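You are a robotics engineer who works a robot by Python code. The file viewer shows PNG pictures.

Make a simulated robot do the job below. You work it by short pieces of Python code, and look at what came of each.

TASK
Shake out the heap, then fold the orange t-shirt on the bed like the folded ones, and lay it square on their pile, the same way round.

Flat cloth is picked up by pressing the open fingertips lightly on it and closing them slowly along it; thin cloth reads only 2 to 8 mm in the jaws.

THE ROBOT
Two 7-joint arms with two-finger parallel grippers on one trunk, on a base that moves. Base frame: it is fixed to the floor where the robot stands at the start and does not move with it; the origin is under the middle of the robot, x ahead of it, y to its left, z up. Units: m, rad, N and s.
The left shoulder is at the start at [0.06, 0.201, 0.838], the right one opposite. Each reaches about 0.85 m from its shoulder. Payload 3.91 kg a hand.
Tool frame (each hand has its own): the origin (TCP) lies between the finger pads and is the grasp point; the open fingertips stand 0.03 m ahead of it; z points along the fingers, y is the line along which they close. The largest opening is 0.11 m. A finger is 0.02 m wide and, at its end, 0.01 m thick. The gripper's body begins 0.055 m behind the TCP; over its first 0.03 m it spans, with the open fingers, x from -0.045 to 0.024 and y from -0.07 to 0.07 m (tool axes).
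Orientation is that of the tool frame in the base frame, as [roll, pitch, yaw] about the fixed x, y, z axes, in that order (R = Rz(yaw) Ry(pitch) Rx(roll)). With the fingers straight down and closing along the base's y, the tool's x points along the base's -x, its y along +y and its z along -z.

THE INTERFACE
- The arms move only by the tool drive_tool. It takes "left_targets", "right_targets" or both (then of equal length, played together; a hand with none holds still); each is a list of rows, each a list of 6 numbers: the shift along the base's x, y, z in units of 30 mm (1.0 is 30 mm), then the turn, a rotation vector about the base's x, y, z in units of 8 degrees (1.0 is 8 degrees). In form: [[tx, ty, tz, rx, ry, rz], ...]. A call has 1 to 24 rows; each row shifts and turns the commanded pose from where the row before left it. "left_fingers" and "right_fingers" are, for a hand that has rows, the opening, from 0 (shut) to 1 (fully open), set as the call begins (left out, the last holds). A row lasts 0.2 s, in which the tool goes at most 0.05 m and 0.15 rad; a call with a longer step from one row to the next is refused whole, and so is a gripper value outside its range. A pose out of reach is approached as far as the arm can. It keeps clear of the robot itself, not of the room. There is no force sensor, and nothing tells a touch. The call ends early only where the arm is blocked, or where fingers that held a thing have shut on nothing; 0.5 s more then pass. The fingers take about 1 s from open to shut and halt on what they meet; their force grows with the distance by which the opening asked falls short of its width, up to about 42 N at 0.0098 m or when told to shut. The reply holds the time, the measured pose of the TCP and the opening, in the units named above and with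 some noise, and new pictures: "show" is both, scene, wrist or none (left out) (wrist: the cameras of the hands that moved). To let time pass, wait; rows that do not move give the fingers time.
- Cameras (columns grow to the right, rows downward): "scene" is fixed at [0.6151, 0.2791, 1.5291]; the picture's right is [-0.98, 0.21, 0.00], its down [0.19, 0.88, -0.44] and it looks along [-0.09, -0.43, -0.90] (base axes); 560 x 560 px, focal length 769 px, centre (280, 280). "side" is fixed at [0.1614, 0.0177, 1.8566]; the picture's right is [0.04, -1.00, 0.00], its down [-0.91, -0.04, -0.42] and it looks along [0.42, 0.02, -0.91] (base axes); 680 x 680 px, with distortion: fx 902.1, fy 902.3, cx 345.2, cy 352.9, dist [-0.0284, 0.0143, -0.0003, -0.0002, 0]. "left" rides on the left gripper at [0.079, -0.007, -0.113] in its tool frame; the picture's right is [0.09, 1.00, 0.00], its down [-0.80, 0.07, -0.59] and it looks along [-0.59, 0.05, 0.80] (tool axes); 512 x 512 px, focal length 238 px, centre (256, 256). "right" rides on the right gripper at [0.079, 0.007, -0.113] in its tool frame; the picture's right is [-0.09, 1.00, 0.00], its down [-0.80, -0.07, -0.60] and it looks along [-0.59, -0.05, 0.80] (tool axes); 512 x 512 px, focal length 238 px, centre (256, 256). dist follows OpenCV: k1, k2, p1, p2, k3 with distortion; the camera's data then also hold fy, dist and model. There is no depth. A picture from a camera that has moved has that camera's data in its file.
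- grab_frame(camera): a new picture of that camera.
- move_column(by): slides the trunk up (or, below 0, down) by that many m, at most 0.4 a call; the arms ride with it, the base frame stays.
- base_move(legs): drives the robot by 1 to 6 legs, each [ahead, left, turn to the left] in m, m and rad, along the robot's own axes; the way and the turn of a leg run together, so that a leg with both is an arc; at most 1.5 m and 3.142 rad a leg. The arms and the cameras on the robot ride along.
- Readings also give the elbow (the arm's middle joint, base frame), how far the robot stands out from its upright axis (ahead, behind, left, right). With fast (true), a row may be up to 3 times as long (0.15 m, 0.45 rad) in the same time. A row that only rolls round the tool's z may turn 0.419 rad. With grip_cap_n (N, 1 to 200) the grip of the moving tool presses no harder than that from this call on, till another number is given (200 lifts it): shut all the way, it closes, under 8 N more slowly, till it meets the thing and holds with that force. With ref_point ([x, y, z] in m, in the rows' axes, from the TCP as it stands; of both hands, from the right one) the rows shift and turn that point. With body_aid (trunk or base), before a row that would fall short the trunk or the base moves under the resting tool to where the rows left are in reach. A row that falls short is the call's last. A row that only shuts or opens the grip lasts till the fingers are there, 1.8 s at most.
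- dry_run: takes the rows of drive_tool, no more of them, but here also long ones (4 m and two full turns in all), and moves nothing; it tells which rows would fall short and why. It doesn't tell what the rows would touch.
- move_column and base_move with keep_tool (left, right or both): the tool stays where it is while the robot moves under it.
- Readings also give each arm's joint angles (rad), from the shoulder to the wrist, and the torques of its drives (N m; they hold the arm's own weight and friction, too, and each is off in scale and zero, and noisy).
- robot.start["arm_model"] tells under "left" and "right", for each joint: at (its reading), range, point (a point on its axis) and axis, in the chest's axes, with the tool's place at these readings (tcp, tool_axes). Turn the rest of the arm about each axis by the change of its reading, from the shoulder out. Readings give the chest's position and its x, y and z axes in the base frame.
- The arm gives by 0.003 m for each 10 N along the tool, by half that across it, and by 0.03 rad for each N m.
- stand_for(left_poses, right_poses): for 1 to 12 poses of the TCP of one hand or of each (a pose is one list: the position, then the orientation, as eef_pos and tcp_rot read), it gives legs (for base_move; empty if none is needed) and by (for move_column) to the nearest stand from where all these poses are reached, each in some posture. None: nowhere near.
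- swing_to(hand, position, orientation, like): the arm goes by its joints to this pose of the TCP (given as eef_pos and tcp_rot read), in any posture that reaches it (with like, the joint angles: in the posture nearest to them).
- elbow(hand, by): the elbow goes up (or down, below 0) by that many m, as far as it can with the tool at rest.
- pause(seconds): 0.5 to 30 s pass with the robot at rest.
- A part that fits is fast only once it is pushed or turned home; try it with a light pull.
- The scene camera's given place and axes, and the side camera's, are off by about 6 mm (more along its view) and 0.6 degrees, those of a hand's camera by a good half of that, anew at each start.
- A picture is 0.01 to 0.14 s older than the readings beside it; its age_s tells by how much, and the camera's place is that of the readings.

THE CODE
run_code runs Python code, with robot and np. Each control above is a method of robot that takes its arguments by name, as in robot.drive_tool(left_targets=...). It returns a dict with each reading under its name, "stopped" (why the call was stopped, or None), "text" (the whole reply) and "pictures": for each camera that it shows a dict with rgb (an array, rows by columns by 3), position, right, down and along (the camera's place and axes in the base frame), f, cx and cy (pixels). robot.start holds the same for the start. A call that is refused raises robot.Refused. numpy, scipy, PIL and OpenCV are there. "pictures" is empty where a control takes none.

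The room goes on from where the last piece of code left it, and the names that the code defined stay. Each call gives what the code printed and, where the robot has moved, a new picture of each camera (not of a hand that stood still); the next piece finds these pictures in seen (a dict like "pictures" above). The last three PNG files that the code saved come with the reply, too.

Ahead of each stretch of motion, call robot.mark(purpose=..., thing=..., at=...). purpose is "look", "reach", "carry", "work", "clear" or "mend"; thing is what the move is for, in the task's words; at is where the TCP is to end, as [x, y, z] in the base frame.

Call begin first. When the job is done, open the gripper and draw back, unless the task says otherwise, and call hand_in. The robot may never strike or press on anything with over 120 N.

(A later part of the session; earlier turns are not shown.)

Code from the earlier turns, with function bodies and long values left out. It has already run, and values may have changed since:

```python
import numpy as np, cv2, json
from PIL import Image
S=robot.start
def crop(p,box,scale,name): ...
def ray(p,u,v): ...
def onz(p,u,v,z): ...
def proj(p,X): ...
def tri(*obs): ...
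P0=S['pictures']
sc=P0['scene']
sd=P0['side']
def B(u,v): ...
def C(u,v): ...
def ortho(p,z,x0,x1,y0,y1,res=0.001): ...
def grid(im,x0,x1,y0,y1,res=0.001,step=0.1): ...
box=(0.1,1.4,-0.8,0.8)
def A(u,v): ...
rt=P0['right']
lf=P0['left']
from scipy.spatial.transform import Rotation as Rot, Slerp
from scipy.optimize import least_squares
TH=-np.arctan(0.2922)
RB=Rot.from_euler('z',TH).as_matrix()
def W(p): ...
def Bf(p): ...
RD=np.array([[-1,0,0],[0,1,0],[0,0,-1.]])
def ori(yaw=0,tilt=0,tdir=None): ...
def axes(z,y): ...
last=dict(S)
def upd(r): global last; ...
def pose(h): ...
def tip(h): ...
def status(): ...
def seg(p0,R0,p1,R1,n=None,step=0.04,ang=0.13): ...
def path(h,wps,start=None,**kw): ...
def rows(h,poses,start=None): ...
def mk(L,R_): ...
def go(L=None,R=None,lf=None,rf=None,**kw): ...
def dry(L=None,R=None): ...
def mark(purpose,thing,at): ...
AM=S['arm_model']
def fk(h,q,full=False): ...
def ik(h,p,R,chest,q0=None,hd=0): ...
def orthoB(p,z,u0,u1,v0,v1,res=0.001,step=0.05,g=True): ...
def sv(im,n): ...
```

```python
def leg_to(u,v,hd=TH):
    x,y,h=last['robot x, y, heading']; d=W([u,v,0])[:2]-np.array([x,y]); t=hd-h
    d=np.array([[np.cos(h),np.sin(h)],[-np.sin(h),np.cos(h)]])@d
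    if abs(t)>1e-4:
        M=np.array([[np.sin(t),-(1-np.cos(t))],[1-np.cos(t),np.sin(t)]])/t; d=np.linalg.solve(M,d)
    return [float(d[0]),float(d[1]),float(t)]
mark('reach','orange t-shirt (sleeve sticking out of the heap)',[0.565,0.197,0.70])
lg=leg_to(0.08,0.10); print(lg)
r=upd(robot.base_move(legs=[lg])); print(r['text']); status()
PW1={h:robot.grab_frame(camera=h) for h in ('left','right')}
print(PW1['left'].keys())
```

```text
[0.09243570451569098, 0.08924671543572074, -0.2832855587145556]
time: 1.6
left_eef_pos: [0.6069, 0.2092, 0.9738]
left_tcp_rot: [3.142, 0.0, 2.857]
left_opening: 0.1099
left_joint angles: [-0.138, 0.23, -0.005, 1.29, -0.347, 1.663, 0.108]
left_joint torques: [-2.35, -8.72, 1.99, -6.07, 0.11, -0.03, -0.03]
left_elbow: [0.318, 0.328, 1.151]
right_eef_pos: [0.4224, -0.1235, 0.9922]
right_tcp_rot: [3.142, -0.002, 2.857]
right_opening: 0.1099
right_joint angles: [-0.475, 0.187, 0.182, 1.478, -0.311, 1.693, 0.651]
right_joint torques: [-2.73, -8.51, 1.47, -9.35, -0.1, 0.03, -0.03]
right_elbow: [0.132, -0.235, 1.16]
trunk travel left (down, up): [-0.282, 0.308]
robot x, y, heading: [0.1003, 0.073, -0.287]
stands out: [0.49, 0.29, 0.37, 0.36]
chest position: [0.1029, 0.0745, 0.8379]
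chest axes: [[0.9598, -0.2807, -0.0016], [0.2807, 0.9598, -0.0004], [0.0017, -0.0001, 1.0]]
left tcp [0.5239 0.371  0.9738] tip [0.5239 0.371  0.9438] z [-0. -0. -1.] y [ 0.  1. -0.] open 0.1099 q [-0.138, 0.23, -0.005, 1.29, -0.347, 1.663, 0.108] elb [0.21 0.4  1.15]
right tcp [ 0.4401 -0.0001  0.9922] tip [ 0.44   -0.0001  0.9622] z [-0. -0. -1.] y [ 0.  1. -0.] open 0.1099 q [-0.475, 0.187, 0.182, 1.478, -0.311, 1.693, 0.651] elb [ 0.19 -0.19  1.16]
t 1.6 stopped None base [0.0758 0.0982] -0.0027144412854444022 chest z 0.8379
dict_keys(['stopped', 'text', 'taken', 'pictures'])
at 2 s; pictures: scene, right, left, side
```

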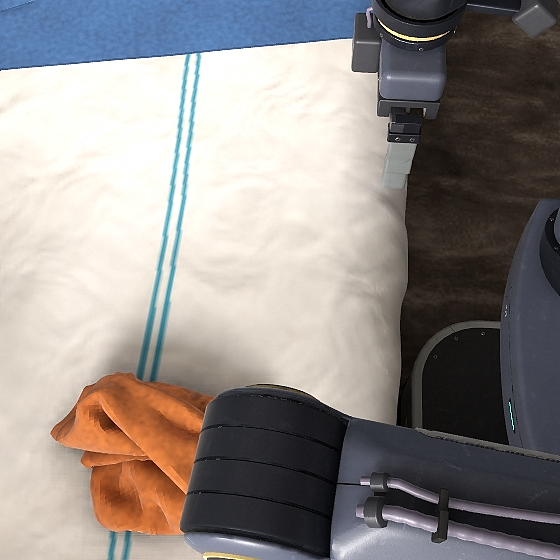

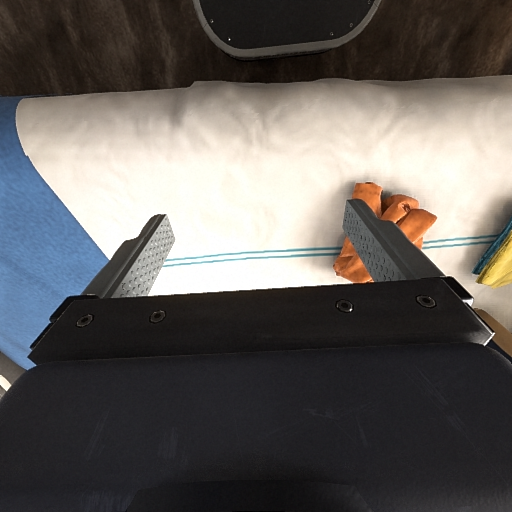

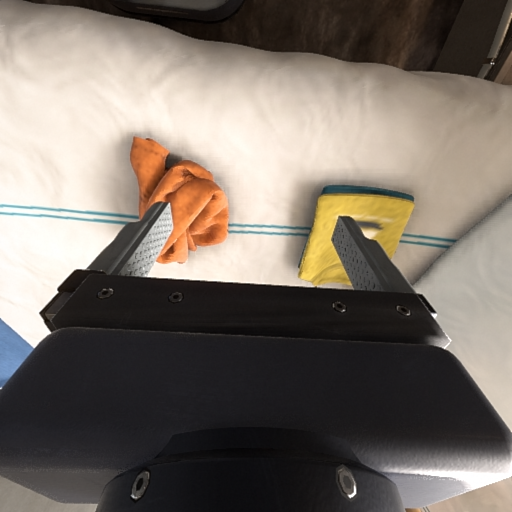

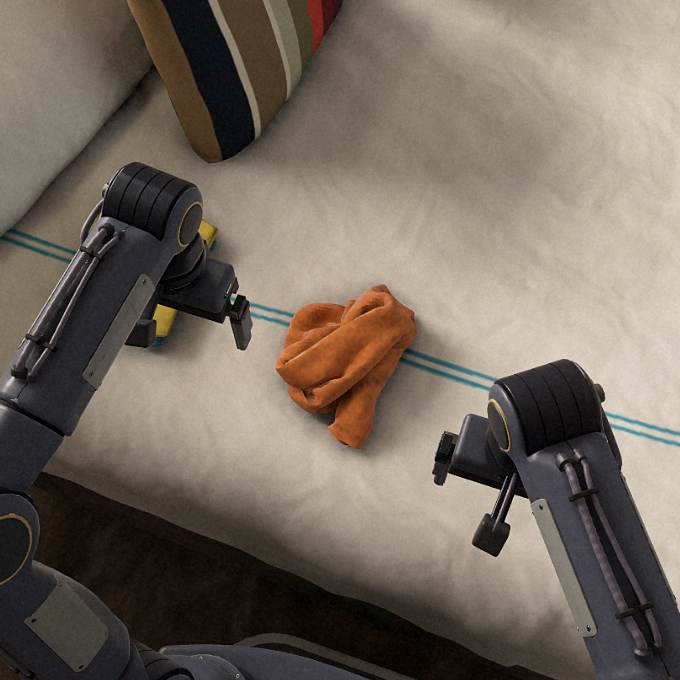

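```python
P1=dict(seen)
print('c1',[ (Bf(a),b) for a,b in [tri((P1['left'],134,136.5),(P1['right'],356,183),(P0['left'],115,196),(P0['right'],322,235))]])
def stripe_pts(p):
    im=p['rgb'].astype(int)
    m=(im[...,2]-im[...,0]>20)&(im[...,1]-im[...,0]>20)&(abs(im[...,1]-im[...,2])<28)&(im[...,1]>90)
    vv,uu=np.nonzero(m); return uu,vv
cams={'sc':sc,'sd':sd,'l0':lf,'r0':rt,'l1':P1['left'],'r1':P1['right']}
for z in (0.64,0.66,0.68):
    print(z)
    for k,p in cams.items():
        uu,vv=stripe_pts(p)
        X=np.array([Bf(onz(p,a,b,z)) for a,b in zip(uu,vv)])
        X=X[(abs(X[:,0]-0.695)<0.045)]
        print('  ',k,[ (round(X[(abs(X[:,1]-c)<0.04),0].mean(),4) if (abs(X[:,1]-c)<0.04).sum()>3 else None) for c in (-0.25,-0.1,0.05,0.39)])
crop(P1['left'],(110,110,430,300),3.5,'a.png'); crop(P1['right'],(312,160,512,300),5,'b.png')
```

```text
c1 [(array([0.5317, 0.1783, 0.6709]), [0.0017893755239315385, 0.0026027926748525753, 0.0009780381871259147, 0.001004034602397338])]
0.64
   sc [np.float64(0.6949), np.float64(0.6907), np.float64(0.6923), np.float64(0.6972)]
   sd [np.float64(0.7069), np.float64(0.7035), np.float64(0.7049), np.float64(0.7076)]
   l0 [None, np.float64(0.715), np.float64(0.7074), np.float64(0.7002)]
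   r0 [np.float64(0.6996), np.float64(0.7016), np.float64(0.7024), None]
   l1 [None, np.float64(0.7002), np.float64(0.7006), np.float64(0.7012)]
   r1 [np.float64(0.7033), np.float64(0.6976), np.float64(0.6995), np.float64(0.7027)]
0.66
   sc [np.float64(0.6914), np.float64(0.6868), np.float64(0.688), np.float64(0.6927)]
   sd [np.float64(0.6978), np.float64(0.6944), np.float64(0.6958), np.float64(0.6983)]
   l0 [None, None, np.float64(0.688), np.float64(0.6814)]
   r0 [np.float64(0.6871), np.float64(0.6844), np.float64(0.6852), None]
   l1 [None, np.float64(0.6894), np.float64(0.6891), np.float64(0.6897)]
   r1 [np.float64(0.6891), np.float64(0.6832), np.float64(0.685), np.float64(0.6877)]
0.68
   sc [np.float64(0.6878), np.float64(0.683), np.float64(0.6838), np.float64(0.6885)]
   sd [np.float64(0.6887), np.float64(0.6854), np.float64(0.6866), np.float64(0.689)]
   l0 [None, None, np.float64(0.6688), np.float64(0.6626)]
   r0 [np.float64(0.6714), np.float64(0.6671), np.float64(0.6679), None]
   l1 [None, np.float64(0.6784), np.float64(0.6775), np.float64(0.6782)]
   r1 [np.float64(0.6756), np.float64(0.6689), np.float64(0.6705), np.float64(0.6729)]
at 2 s; pictures: a.png, b.png
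```

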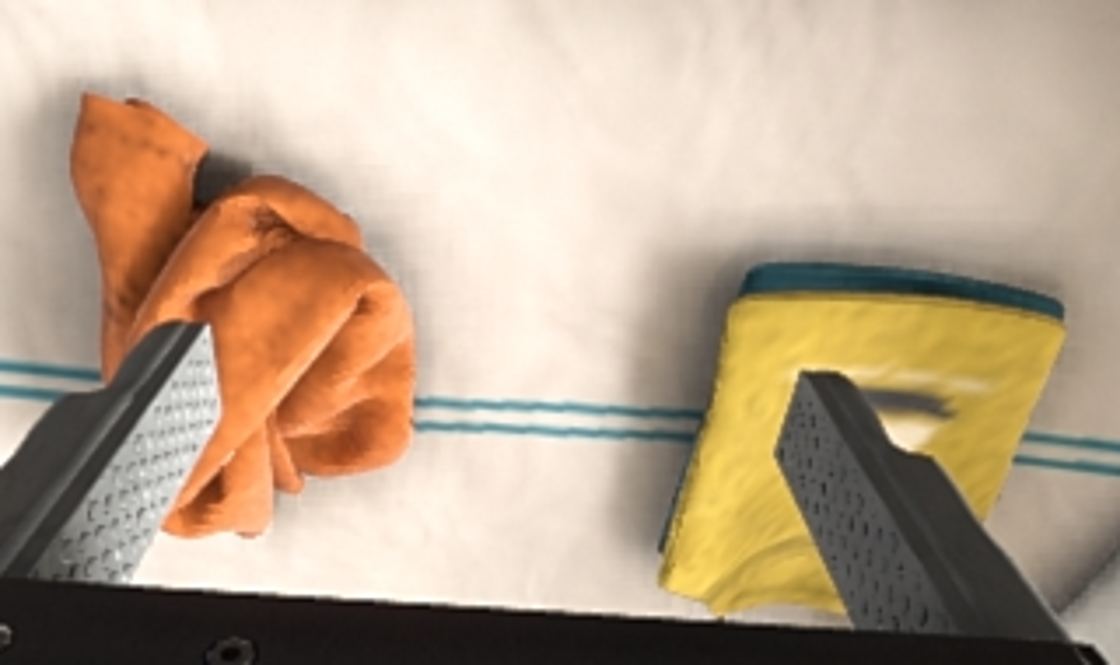

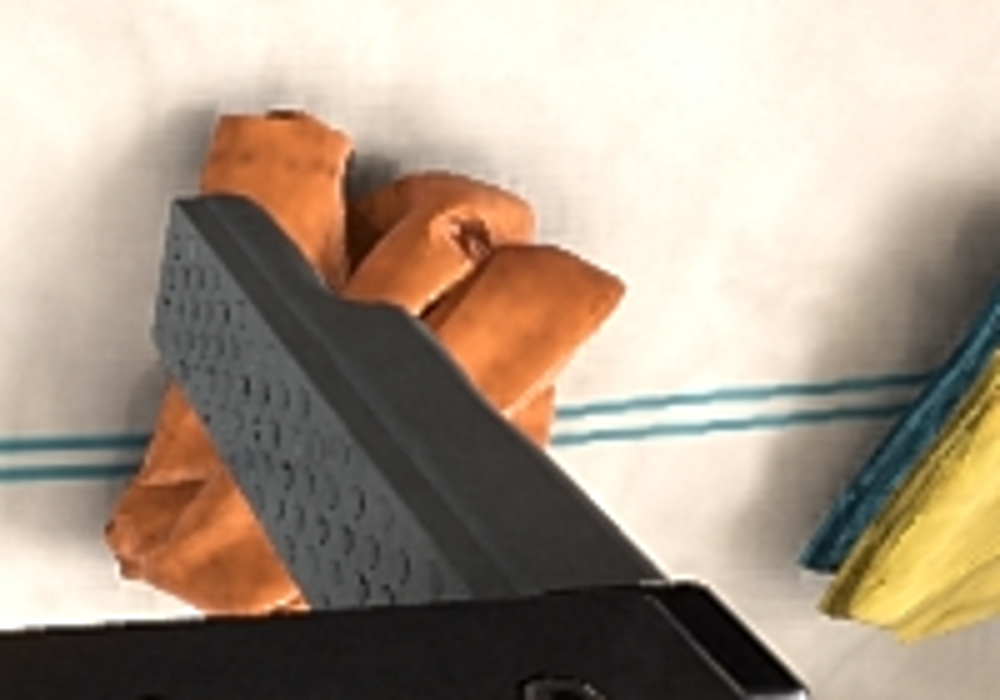

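```python
mark('reach','orange t-shirt (sleeve sticking out of the heap)',[0.557,0.198,0.692])
Rg=ori(-12)
Rp=path('right',[([0.52,0.15,0.84],ori(-9)),([0.557,0.198,0.76],Rg)])
r=go(R=Rp,rf=0.7,show='wrist'); status(); print(r['text'])
p=r['pictures']['right']; crop(p,(106,60,406,310),3.5,'a.png')
print([Bf(onz(p,*uv,0.668)) for uv in [(256,200)]])
sv(orthoB(p,0.668,0.48,0.66,0.1,0.3,res=0.00025,step=0.02),'b.png')
```

```text
left tcp [0.5236 0.3717 0.9738] tip [0.5236 0.3716 0.9438] z [-0. -0. -1.] y [ 0.  1. -0.] open 0.1099 q [-0.138, 0.229, -0.005, 1.29, -0.347, 1.663, 0.108] elb [0.21 0.4  1.15]
right tcp [0.5554 0.1979 0.7607] tip [0.5553 0.1979 0.7307] z [-0. -0. -1.] y [ 0.2   0.98 -0.  ] open 0.077 q [-0.602, 0.948, 0.106, 1.239, -0.384, 1.213, 1.059] elb [ 0.36 -0.02  1.08]
t 4.6 stopped None base [0.0757 0.0982] -0.0027144412854444022 chest z 0.8379
time: 4.6
left_eef_pos: [0.6068, 0.2099, 0.9738]
left_tcp_rot: [-3.14, 0.0, 2.857]
left_opening: 0.1099
left_joint angles: [-0.138, 0.229, -0.005, 1.29, -0.347, 1.663, 0.108]
left_joint torques: [-2.61, -8.65, 2.07, -5.96, 0.05, -0.03, -0.02]
left_elbow: [0.317, 0.328, 1.151]
right_eef_pos: [0.5886, 0.0342, 0.7607]
right_tcp_rot: [-3.14, -0.002, 2.653]
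right_opening: 0.077
right_joint angles: [-0.602, 0.948, 0.106, 1.239, -0.384, 1.213, 1.059]
right_joint torques: [-4.98, -22.11, 1.67, -8.68, -0.14, -0.1, -0.07]
right_elbow: [0.342, -0.124, 1.077]
right joints allow a turn about the tool's z of: [2.618, -4.363]
trunk travel left (down, up): [-0.282, 0.308]
robot x, y, heading: [0.1002, 0.073, -0.287]
stands out: [0.53, 0.29, 0.37, 0.3]
chest position: [0.1032, 0.0749, 0.8379]
chest axes: [[0.9599, -0.2804, -0.0019], [0.2804, 0.9599, -0.0009], [0.0021, 0.0004, 1.0]]
[array([0.5637, 0.1949, 0.668 ])]
at 5 s; pictures: scene, right, side, a.png, b.png
```

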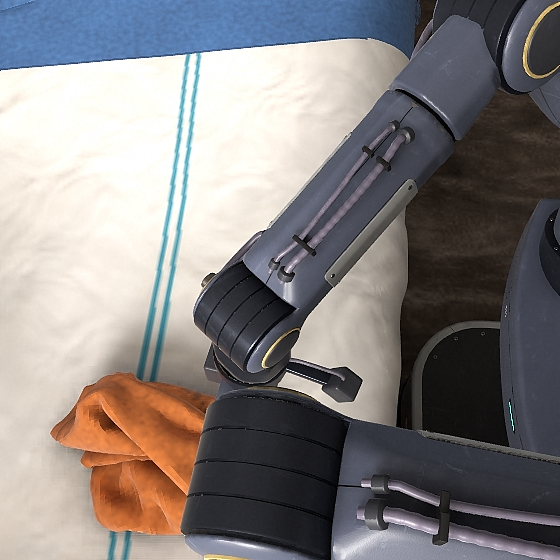

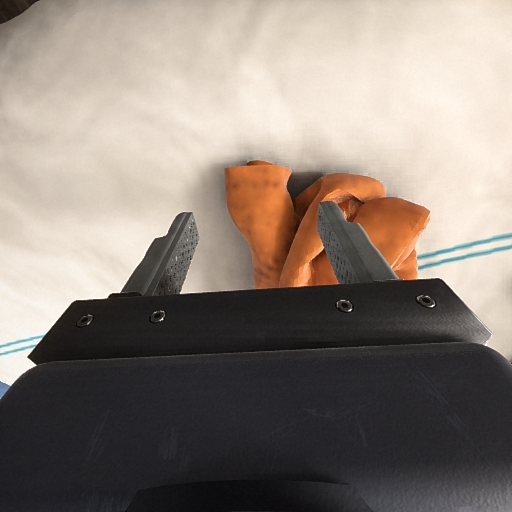

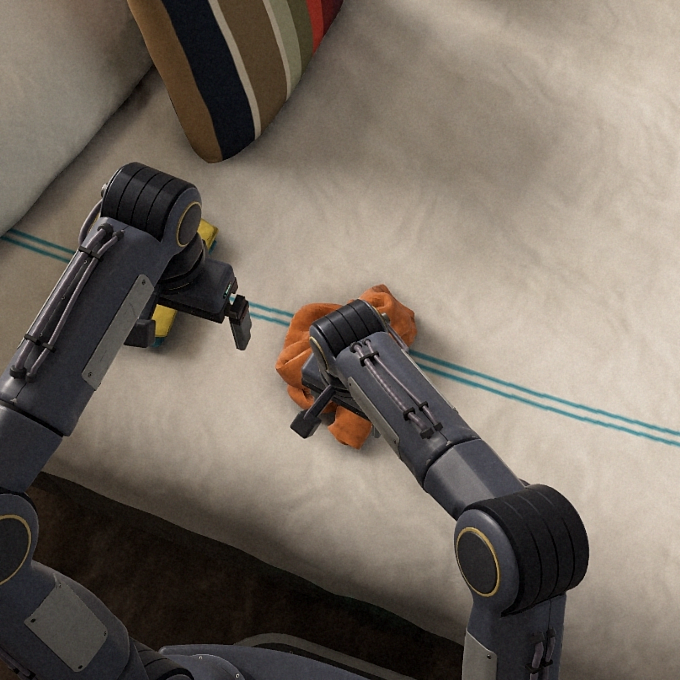

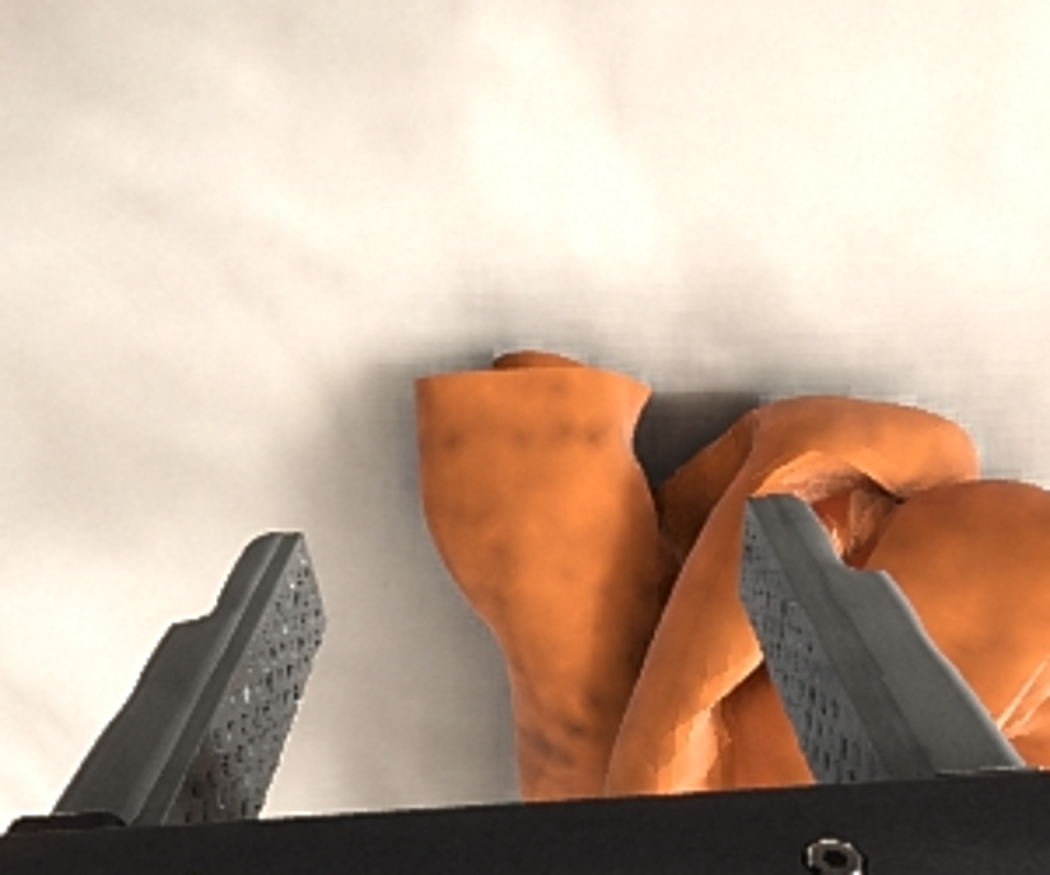

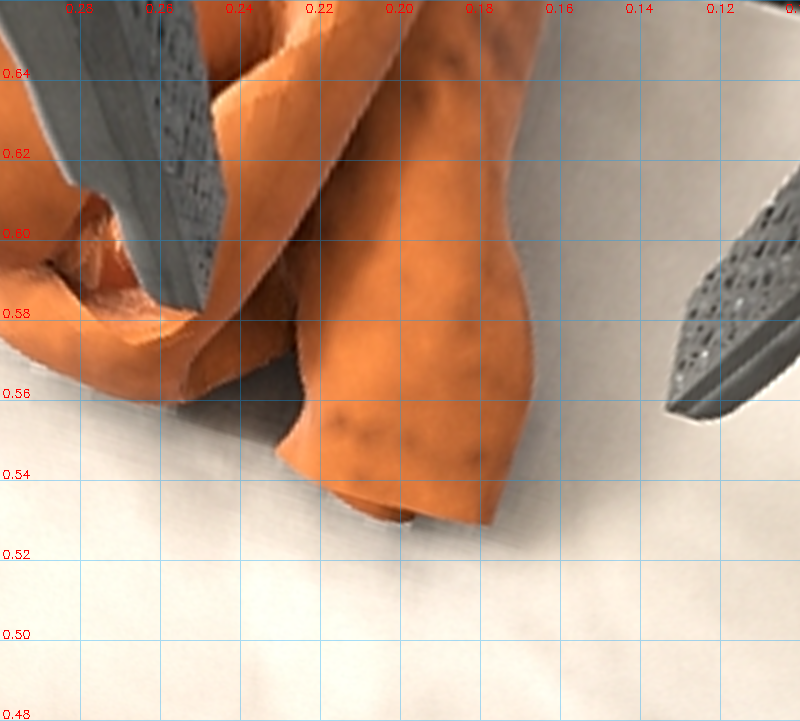

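```python
r=go(R=path('right',[([0.551,0.197,0.705],Rg,2),([0.551,0.197,0.690],Rg,2)]),rf=0.66); status(); print(last['right_joint torques'])
p=robot.grab_frame(camera='right')['pictures']['right']; crop(p,(106,100,406,310),3.5,'a.png')
def grip(L=None,R=None,**kw):
    a={}
    if L is not None: a.update(left_targets=[[0.]*6],left_fingers=L)
    if R is not None: a.update(right_targets=[[0.]*6],right_fingers=R)
    return upd(robot.drive_tool(**a,**kw))
r=grip(R=0.0); status(); print(last['right_joint torques'])
```

```text
left tcp [0.5231 0.3714 0.9742] tip [0.5231 0.3714 0.9442] z [-0. -0. -1.] y [ 0.  1. -0.] open 0.1099 q [-0.138, 0.229, -0.005, 1.292, -0.347, 1.662, 0.108] elb [0.21 0.4  1.15]
right tcp [0.551  0.1967 0.6921] tip [0.5512 0.1968 0.6621] z [ 0.01  0.   -1.  ] y [0.21 0.98 0.  ] open 0.0728 q [-0.585, 1.028, 0.073, 1.33, -0.407, 1.031, 1.096] elb [ 0.38 -0.01  1.06]
t 5.8 stopped None base [0.0757 0.0981] -0.0027144412854444022 chest z 0.8381
[-4.47, -19.17, 1.44, -7.26, -0.23, -0.69, 0.05]
left tcp [0.5235 0.3716 0.9738] tip [0.5235 0.3716 0.9438] z [-0. -0. -1.] y [ 0.  1. -0.] open 0.1099 q [-0.138, 0.23, -0.005, 1.29, -0.347, 1.663, 0.108] elb [0.21 0.4  1.15]
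right tcp [0.5513 0.1969 0.692 ] tip [0.5515 0.197  0.662 ] z [ 0.01  0.   -1.  ] y [0.21 0.98 0.  ] open 0.0046 q [-0.585, 1.028, 0.075, 1.33, -0.407, 1.03, 1.093] elb [ 0.38 -0.01  1.06]
t 8.0 stopped None base [0.0757 0.0982] -0.0027144412854444022 chest z 0.838
[-4.36, -18.06, 1.13, -4.9, -0.17, -0.03, 0.0]
at 8 s; pictures: scene, right, side, a.png
```

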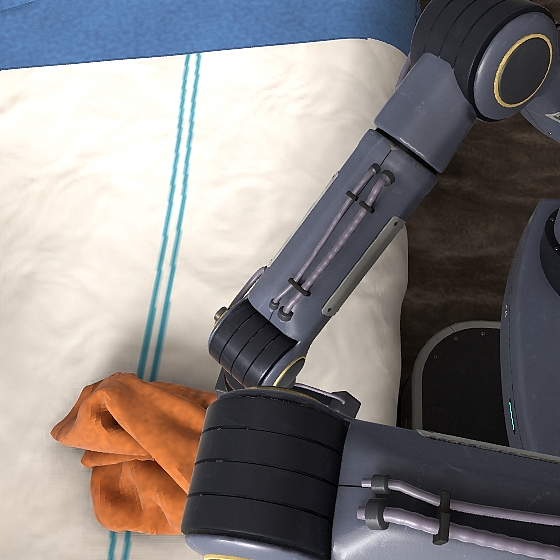

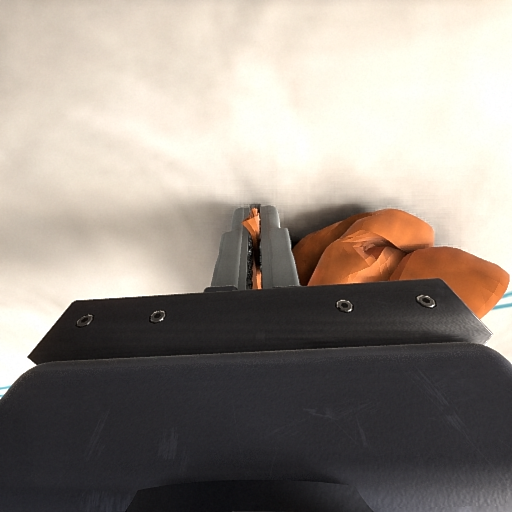

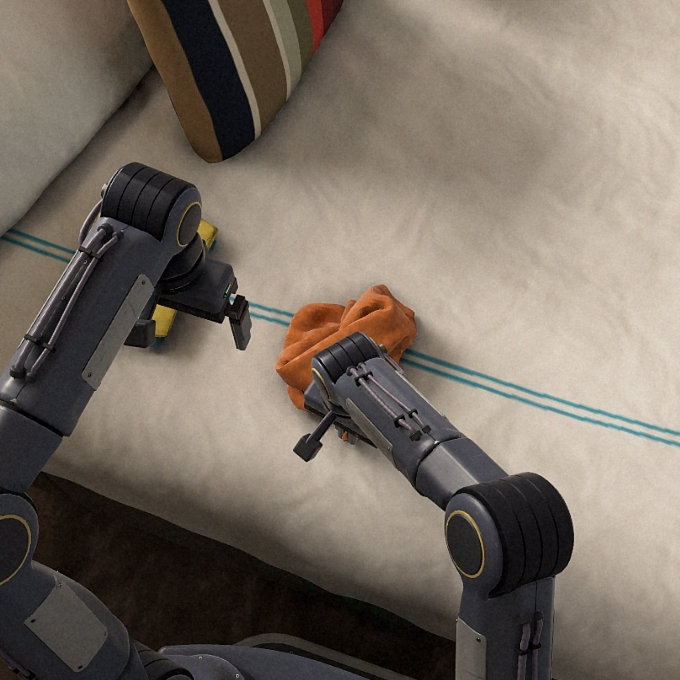

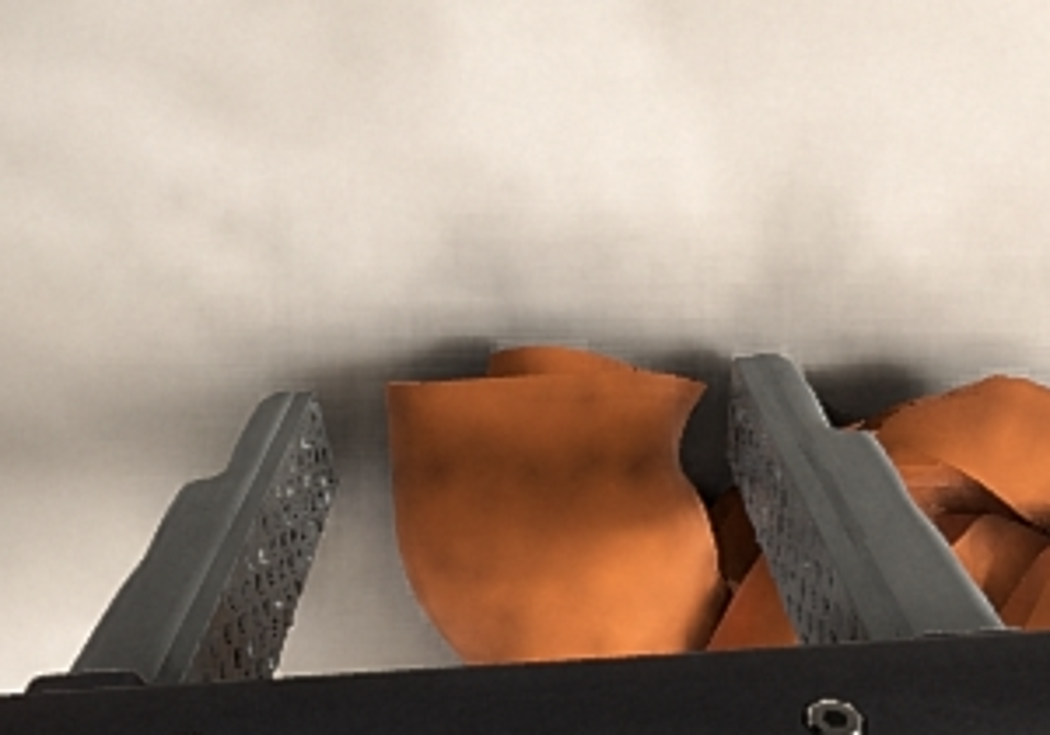

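```python
ZB=0.662
RL=ori(-50,68)
Lp=path('left',[([0.43,0.37,1.0],RL,13)])
Rp=path('right',[([0.565,0.185,0.78],ori(-12,5),3),([0.60,0.11,1.04],ori(0,25),10)])
dry(Lp,Rp)
print(ik('left',[0.43,0.37,1.0],RL,[0.078,0.1,0.84]),ik('left',[0.43,0.37,1.0],RL,[0.078,0.1,1.13]))
print(ik('right',[0.6,0.11,1.34],ori(0,25),[0.078,0.1,1.13]))
```

```text
every row is in reach
(array([-1.0819, -0.8278, -0.8049,  1.9617, -0.1717,  0.9355, -0.7738]), np.float64(5.952556972786845e-05)) (array([ 0.7585,  0.4506, -0.1749,  2.2548,  1.242 ,  1.0988, -2.9252]), np.float64(0.00016555532575353727))
(array([-0.6955,  0.607 ,  0.0616,  0.898 , -0.5759,  1.5282,  0.6589]), np.float64(3.0179533634107863e-05))
at 8 s; pictures: scene, side
```

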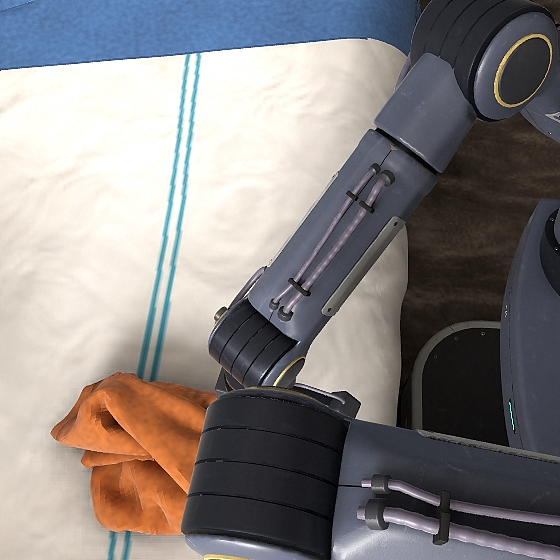

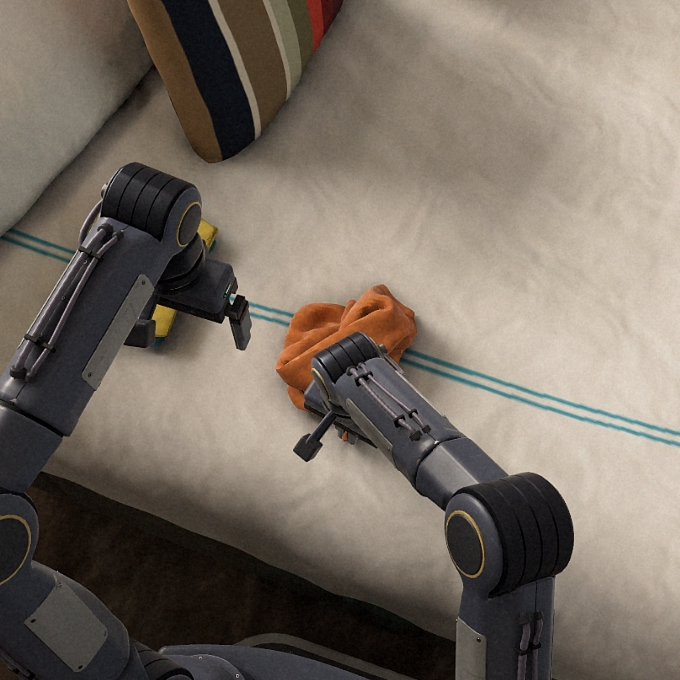

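```python
mark('work','orange t-shirt (lift the heap to shake it out)',[0.60,0.11,1.34])
Lp=path('left',[([0.44,0.38,0.98],ori(-45,62),13)])
r=go(Lp,Rp); status()
if not r['stopped']:
    r=upd(robot.move_column(by=0.29,keep_tool='left')); status(); print(r['text'].split('\n')[0])
```

```text
left tcp [0.4392 0.3783 0.9807] tip [0.458  0.3596 0.9666] z [ 0.62 -0.62 -0.47] y [0.71 0.71 0.  ] open 0.1099 q [-0.276, -0.408, -0.56, 1.972, 0.511, 1.0, -1.401] elb [0.01 0.44 1.12]
right tcp [0.6006 0.1096 1.0375] tip [0.6132 0.1096 1.0103] z [ 0.42 -0.   -0.91] y [0.01 1.   0.  ] open 0.0046 q [-0.684, 0.593, 0.072, 0.948, -0.583, 1.497, 0.684] elb [ 0.28 -0.08  1.14]
t 11.8 stopped None base [0.0757 0.0982] -0.0027144412854444022 chest z 0.8383
left tcp [0.4387 0.3786 0.9806] tip [0.4574 0.36   0.9665] z [ 0.62 -0.62 -0.47] y [0.71 0.71 0.  ] open 0.1099 q [-0.525, -0.185, -1.157, 2.239, 0.876, 0.874, -2.129] elb [0.08 0.45 1.28]
right tcp [0.6012 0.1102 1.181 ] tip [0.6138 0.1101 1.1537] z [ 0.42 -0.   -0.91] y [ 0.  1. -0.] open 0.0046 q [-0.67, 0.595, 0.096, 0.942, -0.595, 1.504, 0.681] elb [ 0.28 -0.09  1.28]
t 14.5 stopped None base [0.0757 0.0982] -0.0027144412854444022 chest z 0.9817
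time: 14.5
at 15 s; pictures: scene, right, left, side
```

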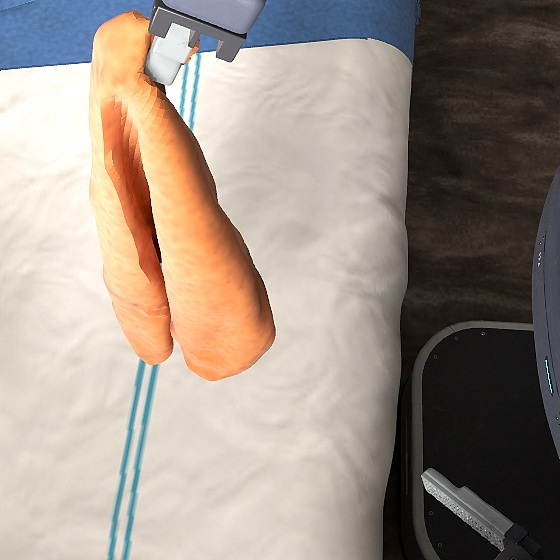

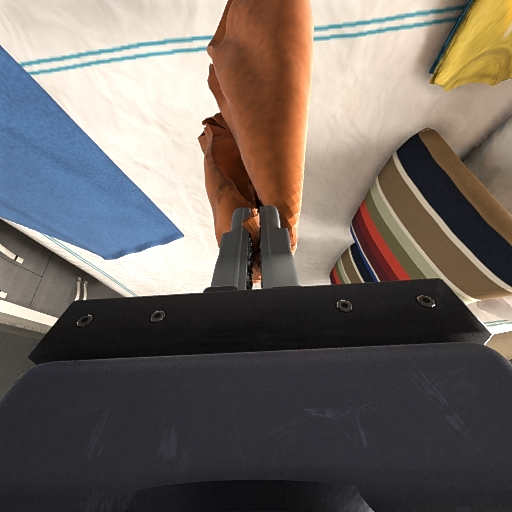

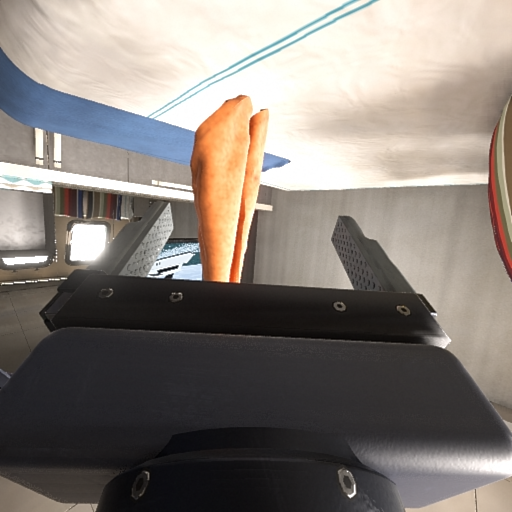

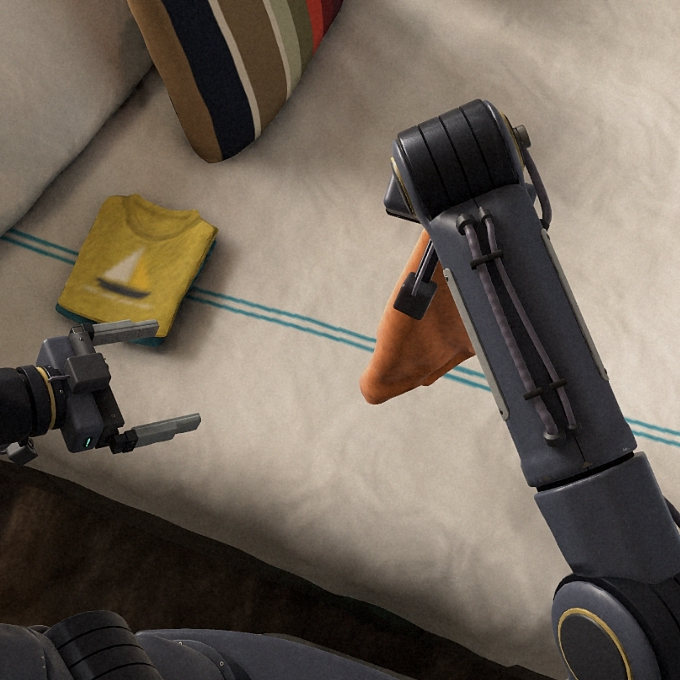

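```python
print(r['text'])
P2=dict(seen)
crop(P2['scene'],(50,0,330,400),2.6,'a.png'); crop(P2['right'],(150,0,360,300),3.4,'b.png')
sv(np.array(Image.fromarray(P2['left']['rgb']).crop((150,70,330,300)).resize((720,920),Image.BICUBIC).rotate(180)),'c.png')
print(Bf(tri((P2['scene'],215,380),(P2['left'],245,96))[0]), Bf(tri((P2['scene'],155,364),(P2['left'],265,109))[0]))
```

```text
time: 14.5
left_eef_pos: [0.5273, 0.2404, 0.9806]
left_tcp_rot: [3.136, 1.08, 2.067]
left_opening: 0.1099
left_joint angles: [-0.525, -0.185, -1.157, 2.239, 0.876, 0.874, -2.129]
left_joint torques: [-0.44, 1.93, 2.44, -3.75, 0.72, 0.53, 0.04]
left_elbow: [0.204, 0.404, 1.283]
left hand out of reach, approached as far as the arm can: row 1
right_eef_pos: [0.608, -0.0629, 1.181]
right_tcp_rot: [3.142, 0.431, 2.855]
right_opening: 0.0046
right_joint angles: [-0.67, 0.595, 0.096, 0.942, -0.595, 1.504, 0.681]
right_joint torques: [-4.76, -17.12, 1.34, -9.05, -0.45, -0.59, -0.02]
right_elbow: [0.249, -0.163, 1.285]
trunk travel left (down, up): [-0.426, 0.164]
robot x, y, heading: [0.1002, 0.073, -0.287]
stands out: [0.55, 0.29, 0.46, 0.3]
chest position: [0.1029, 0.0751, 0.9817]
chest axes: [[0.9599, -0.2804, -0.0013], [0.2804, 0.9599, -0.0009], [0.0015, 0.0005, 1.0]]
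[0.5953 0.1914 0.7851] [0.66   0.1743 0.7747]
at 15 s; pictures: a.png, b.png, c.png
```

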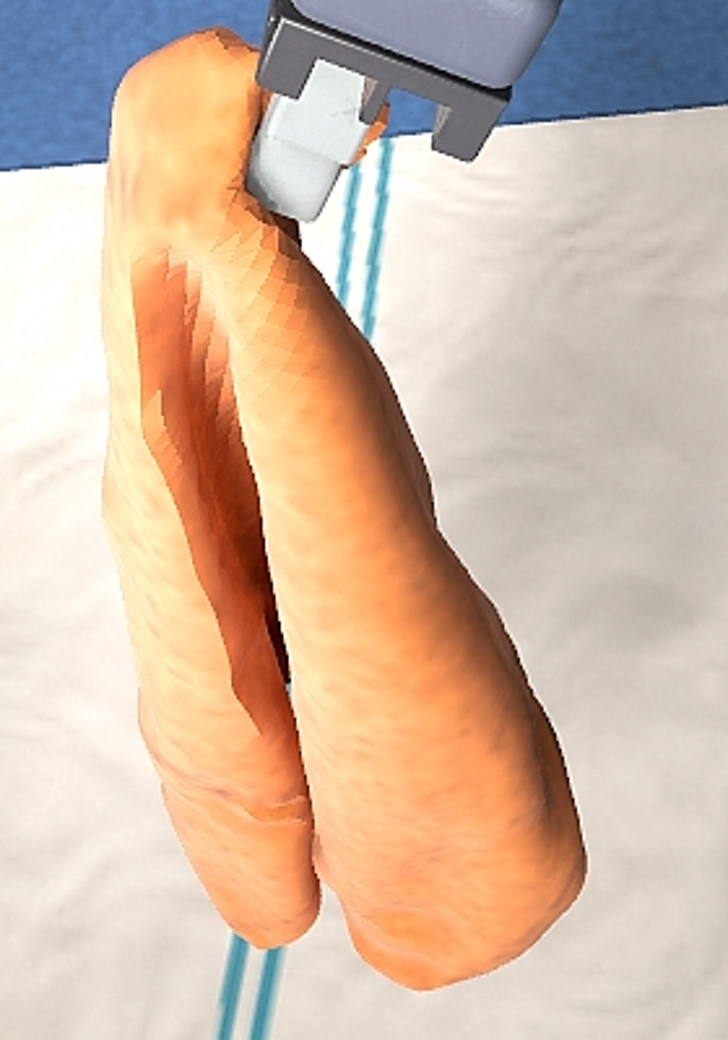

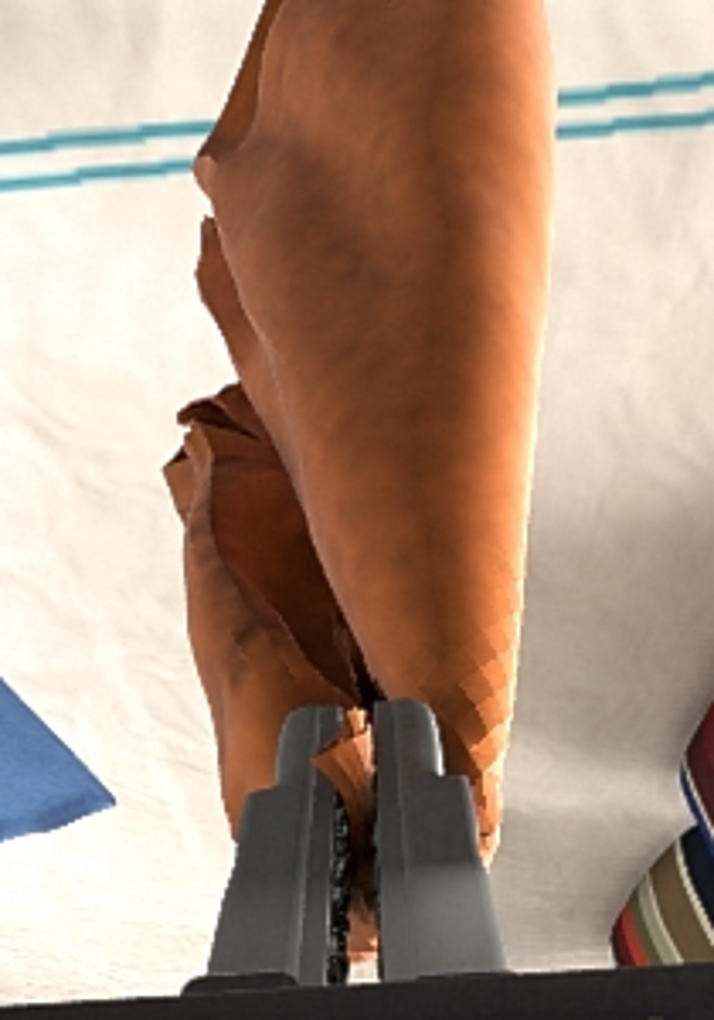

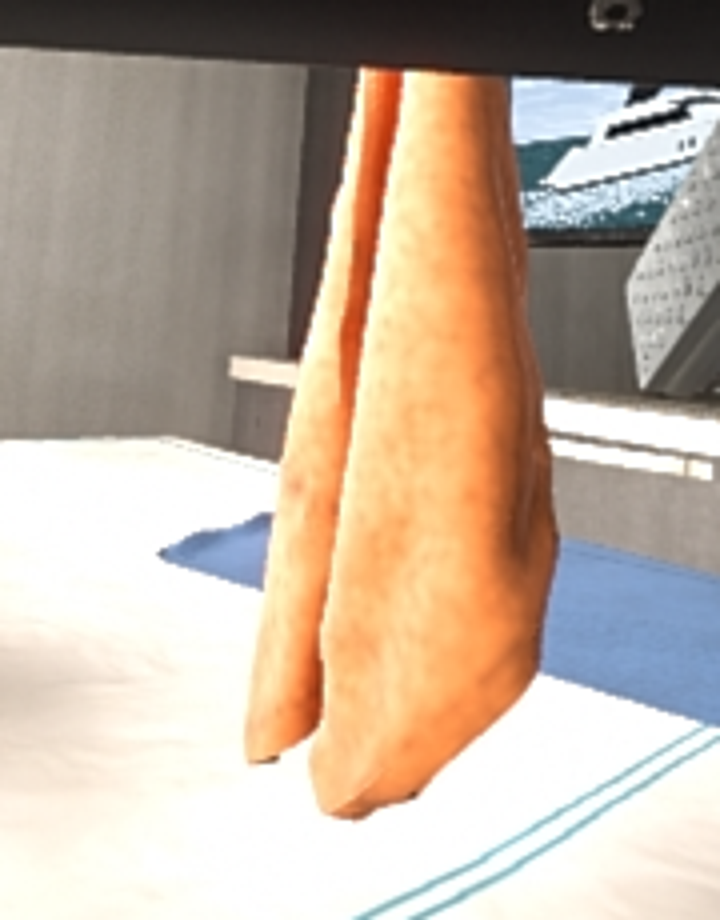

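```python
mark('work','orange t-shirt (shake out the heap)',[0.53,0.08,1.31])
r=upd(robot.move_column(by=0.15)); 
Rs=ori(0,-20)
Rp=path('right',[([0.53,0.08,1.31],Rs)])
dry(None,Rp)
r=go(R=Rp); status()
P3={k:robot.grab_frame(camera=k)['pictures'][k] for k in ('scene','left','right')}
sv(P3['scene']['rgb'],'a.png'); sv(P3['left']['rgb'][::-1,::-1].copy(),'b.png')
if not r['stopped']:
    dn=[0,0,-4.3,0,0,0]; up=[0,0,4.3,0,0,0]; z0=[0]*6
    r=upd(robot.drive_tool(right_targets=[dn,z0,up,z0]*3,fast=True)); status()
    r=upd(robot.pause(seconds=1.0))
```

```text
right hand would fall short: row 6, 7 (row 6: joint 6 at its end (1 is at the shoulder); short by 0.01 m and 0.105 rad; no clear posture reaches the last pose from here; it does with the base 0.1 m ahead and 0.0 to the left; it does with the tool turned by [0.244, -0.07, -0.087] rad about the base axes; with body_aid the robot looks for a place from which the rows are in reach)
left tcp [0.4395 0.3788 1.1309] tip [0.4582 0.3601 1.1168] z [ 0.62 -0.62 -0.47] y [0.71 0.71 0.  ] open 0.1099 q [-0.531, -0.185, -1.162, 2.238, 0.876, 0.874, -2.129] elb [0.08 0.45 1.43]
right tcp [0.551  0.088  1.3164] tip [0.5476 0.088  1.2866] z [-0.11  0.   -0.99] y [0.01 1.   0.  ] open 0.0046 q [-0.752, 0.752, -0.377, 0.674, -0.007, 2.007, 0.461] elb [ 0.3  -0.04  1.42]
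t 18.9 stopped None base [0.0757 0.0982] -0.0027144412854444022 chest z 1.132
left tcp [0.4394 0.379  1.1309] tip [0.4581 0.3602 1.1168] z [ 0.62 -0.62 -0.47] y [0.71 0.71 0.  ] open 0.1099 q [-0.529, -0.185, -1.161, 2.238, 0.874, 0.874, -2.128] elb [0.08 0.45 1.43]
right tcp [0.5501 0.0882 1.3167] tip [0.5468 0.0883 1.2869] z [-0.11  0.   -0.99] y [0.01 1.   0.  ] open 0.0046 q [-0.756, 0.75, -0.38, 0.677, -0.005, 2.007, 0.461] elb [ 0.3  -0.04  1.42]
t 23.5 stopped None base [0.0757 0.0982] -0.0027144412854444022 chest z 1.1317
at 25 s; pictures: scene, right, left, side, a.png, b.png
```

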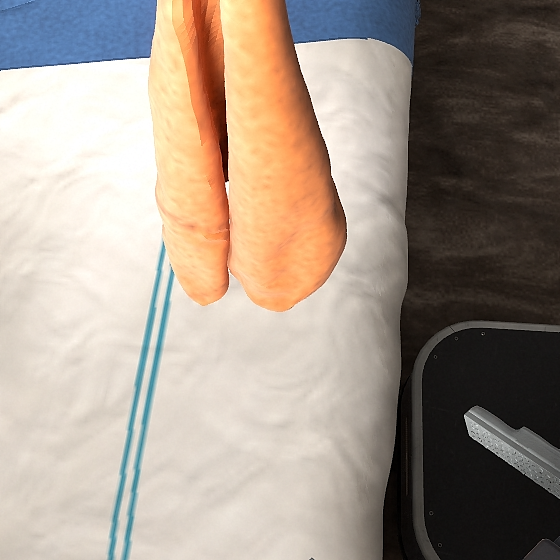

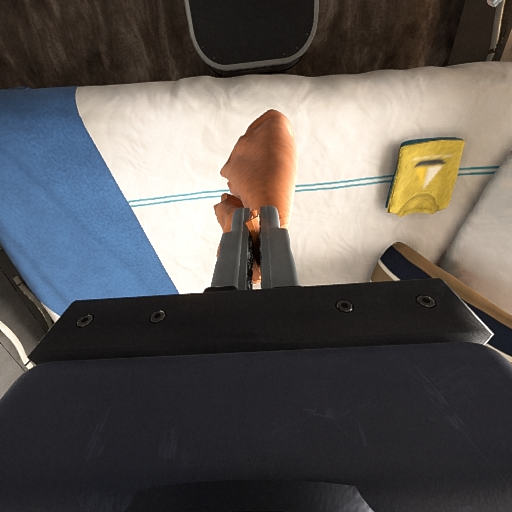

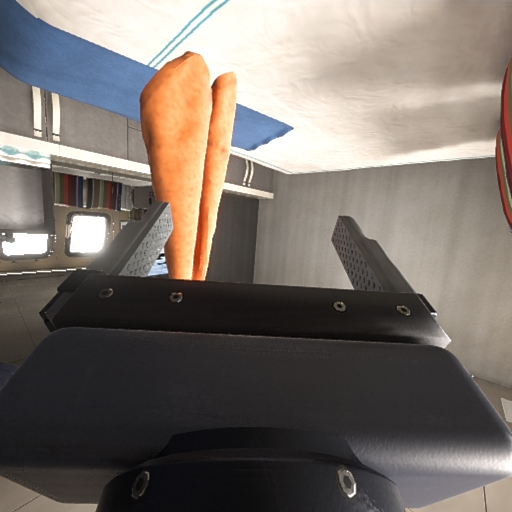

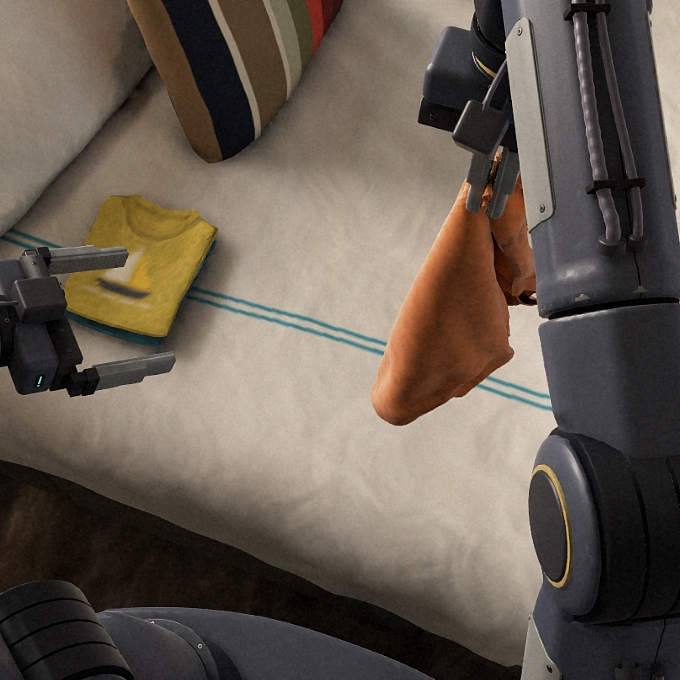

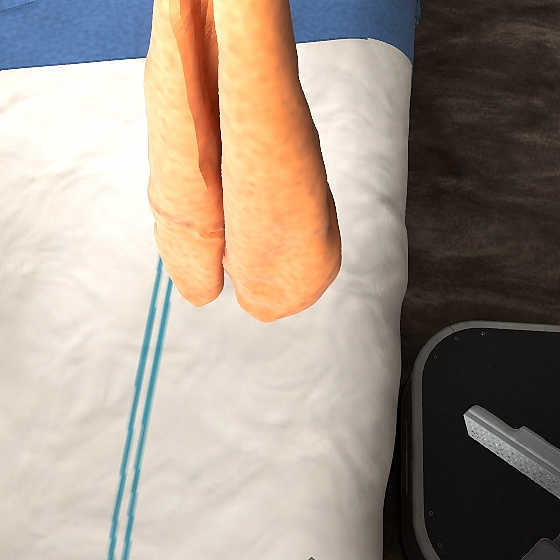

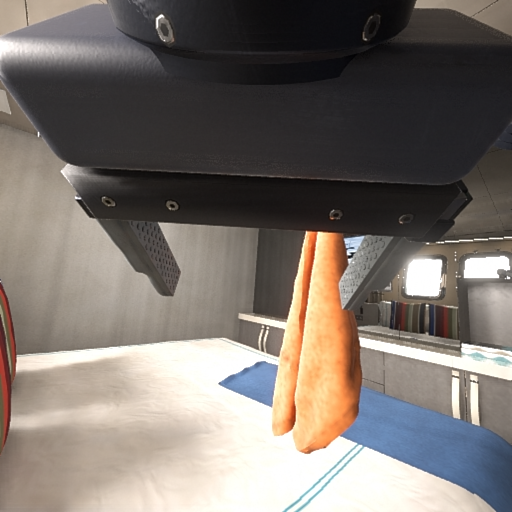

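```python
P4=dict(seen)
crop(P4['side'],(350,130,560,440),3.6,'a.png'); crop(P4['right'],(190,90,320,300),5.2,'b.png'); crop(P4['scene'],(130,0,370,330),3.3,'c.png')
print(Bf(tri((P4['scene'],278,311),(P4['left'],190,52),(P4['side'],398,425))[0]), Bf(tri((P4['scene'],207,305),(P4['left'],230,72))[0]))
print(Bf(tri((P4['right'],221,173),(P4['side'],514,352))[0]))
```

```text
[0.5304 0.1327 0.8716] [0.5974 0.1548 0.8906]
[0.5526 0.0283 1.0577]
at 25 s; pictures: a.png, b.png, c.png
```

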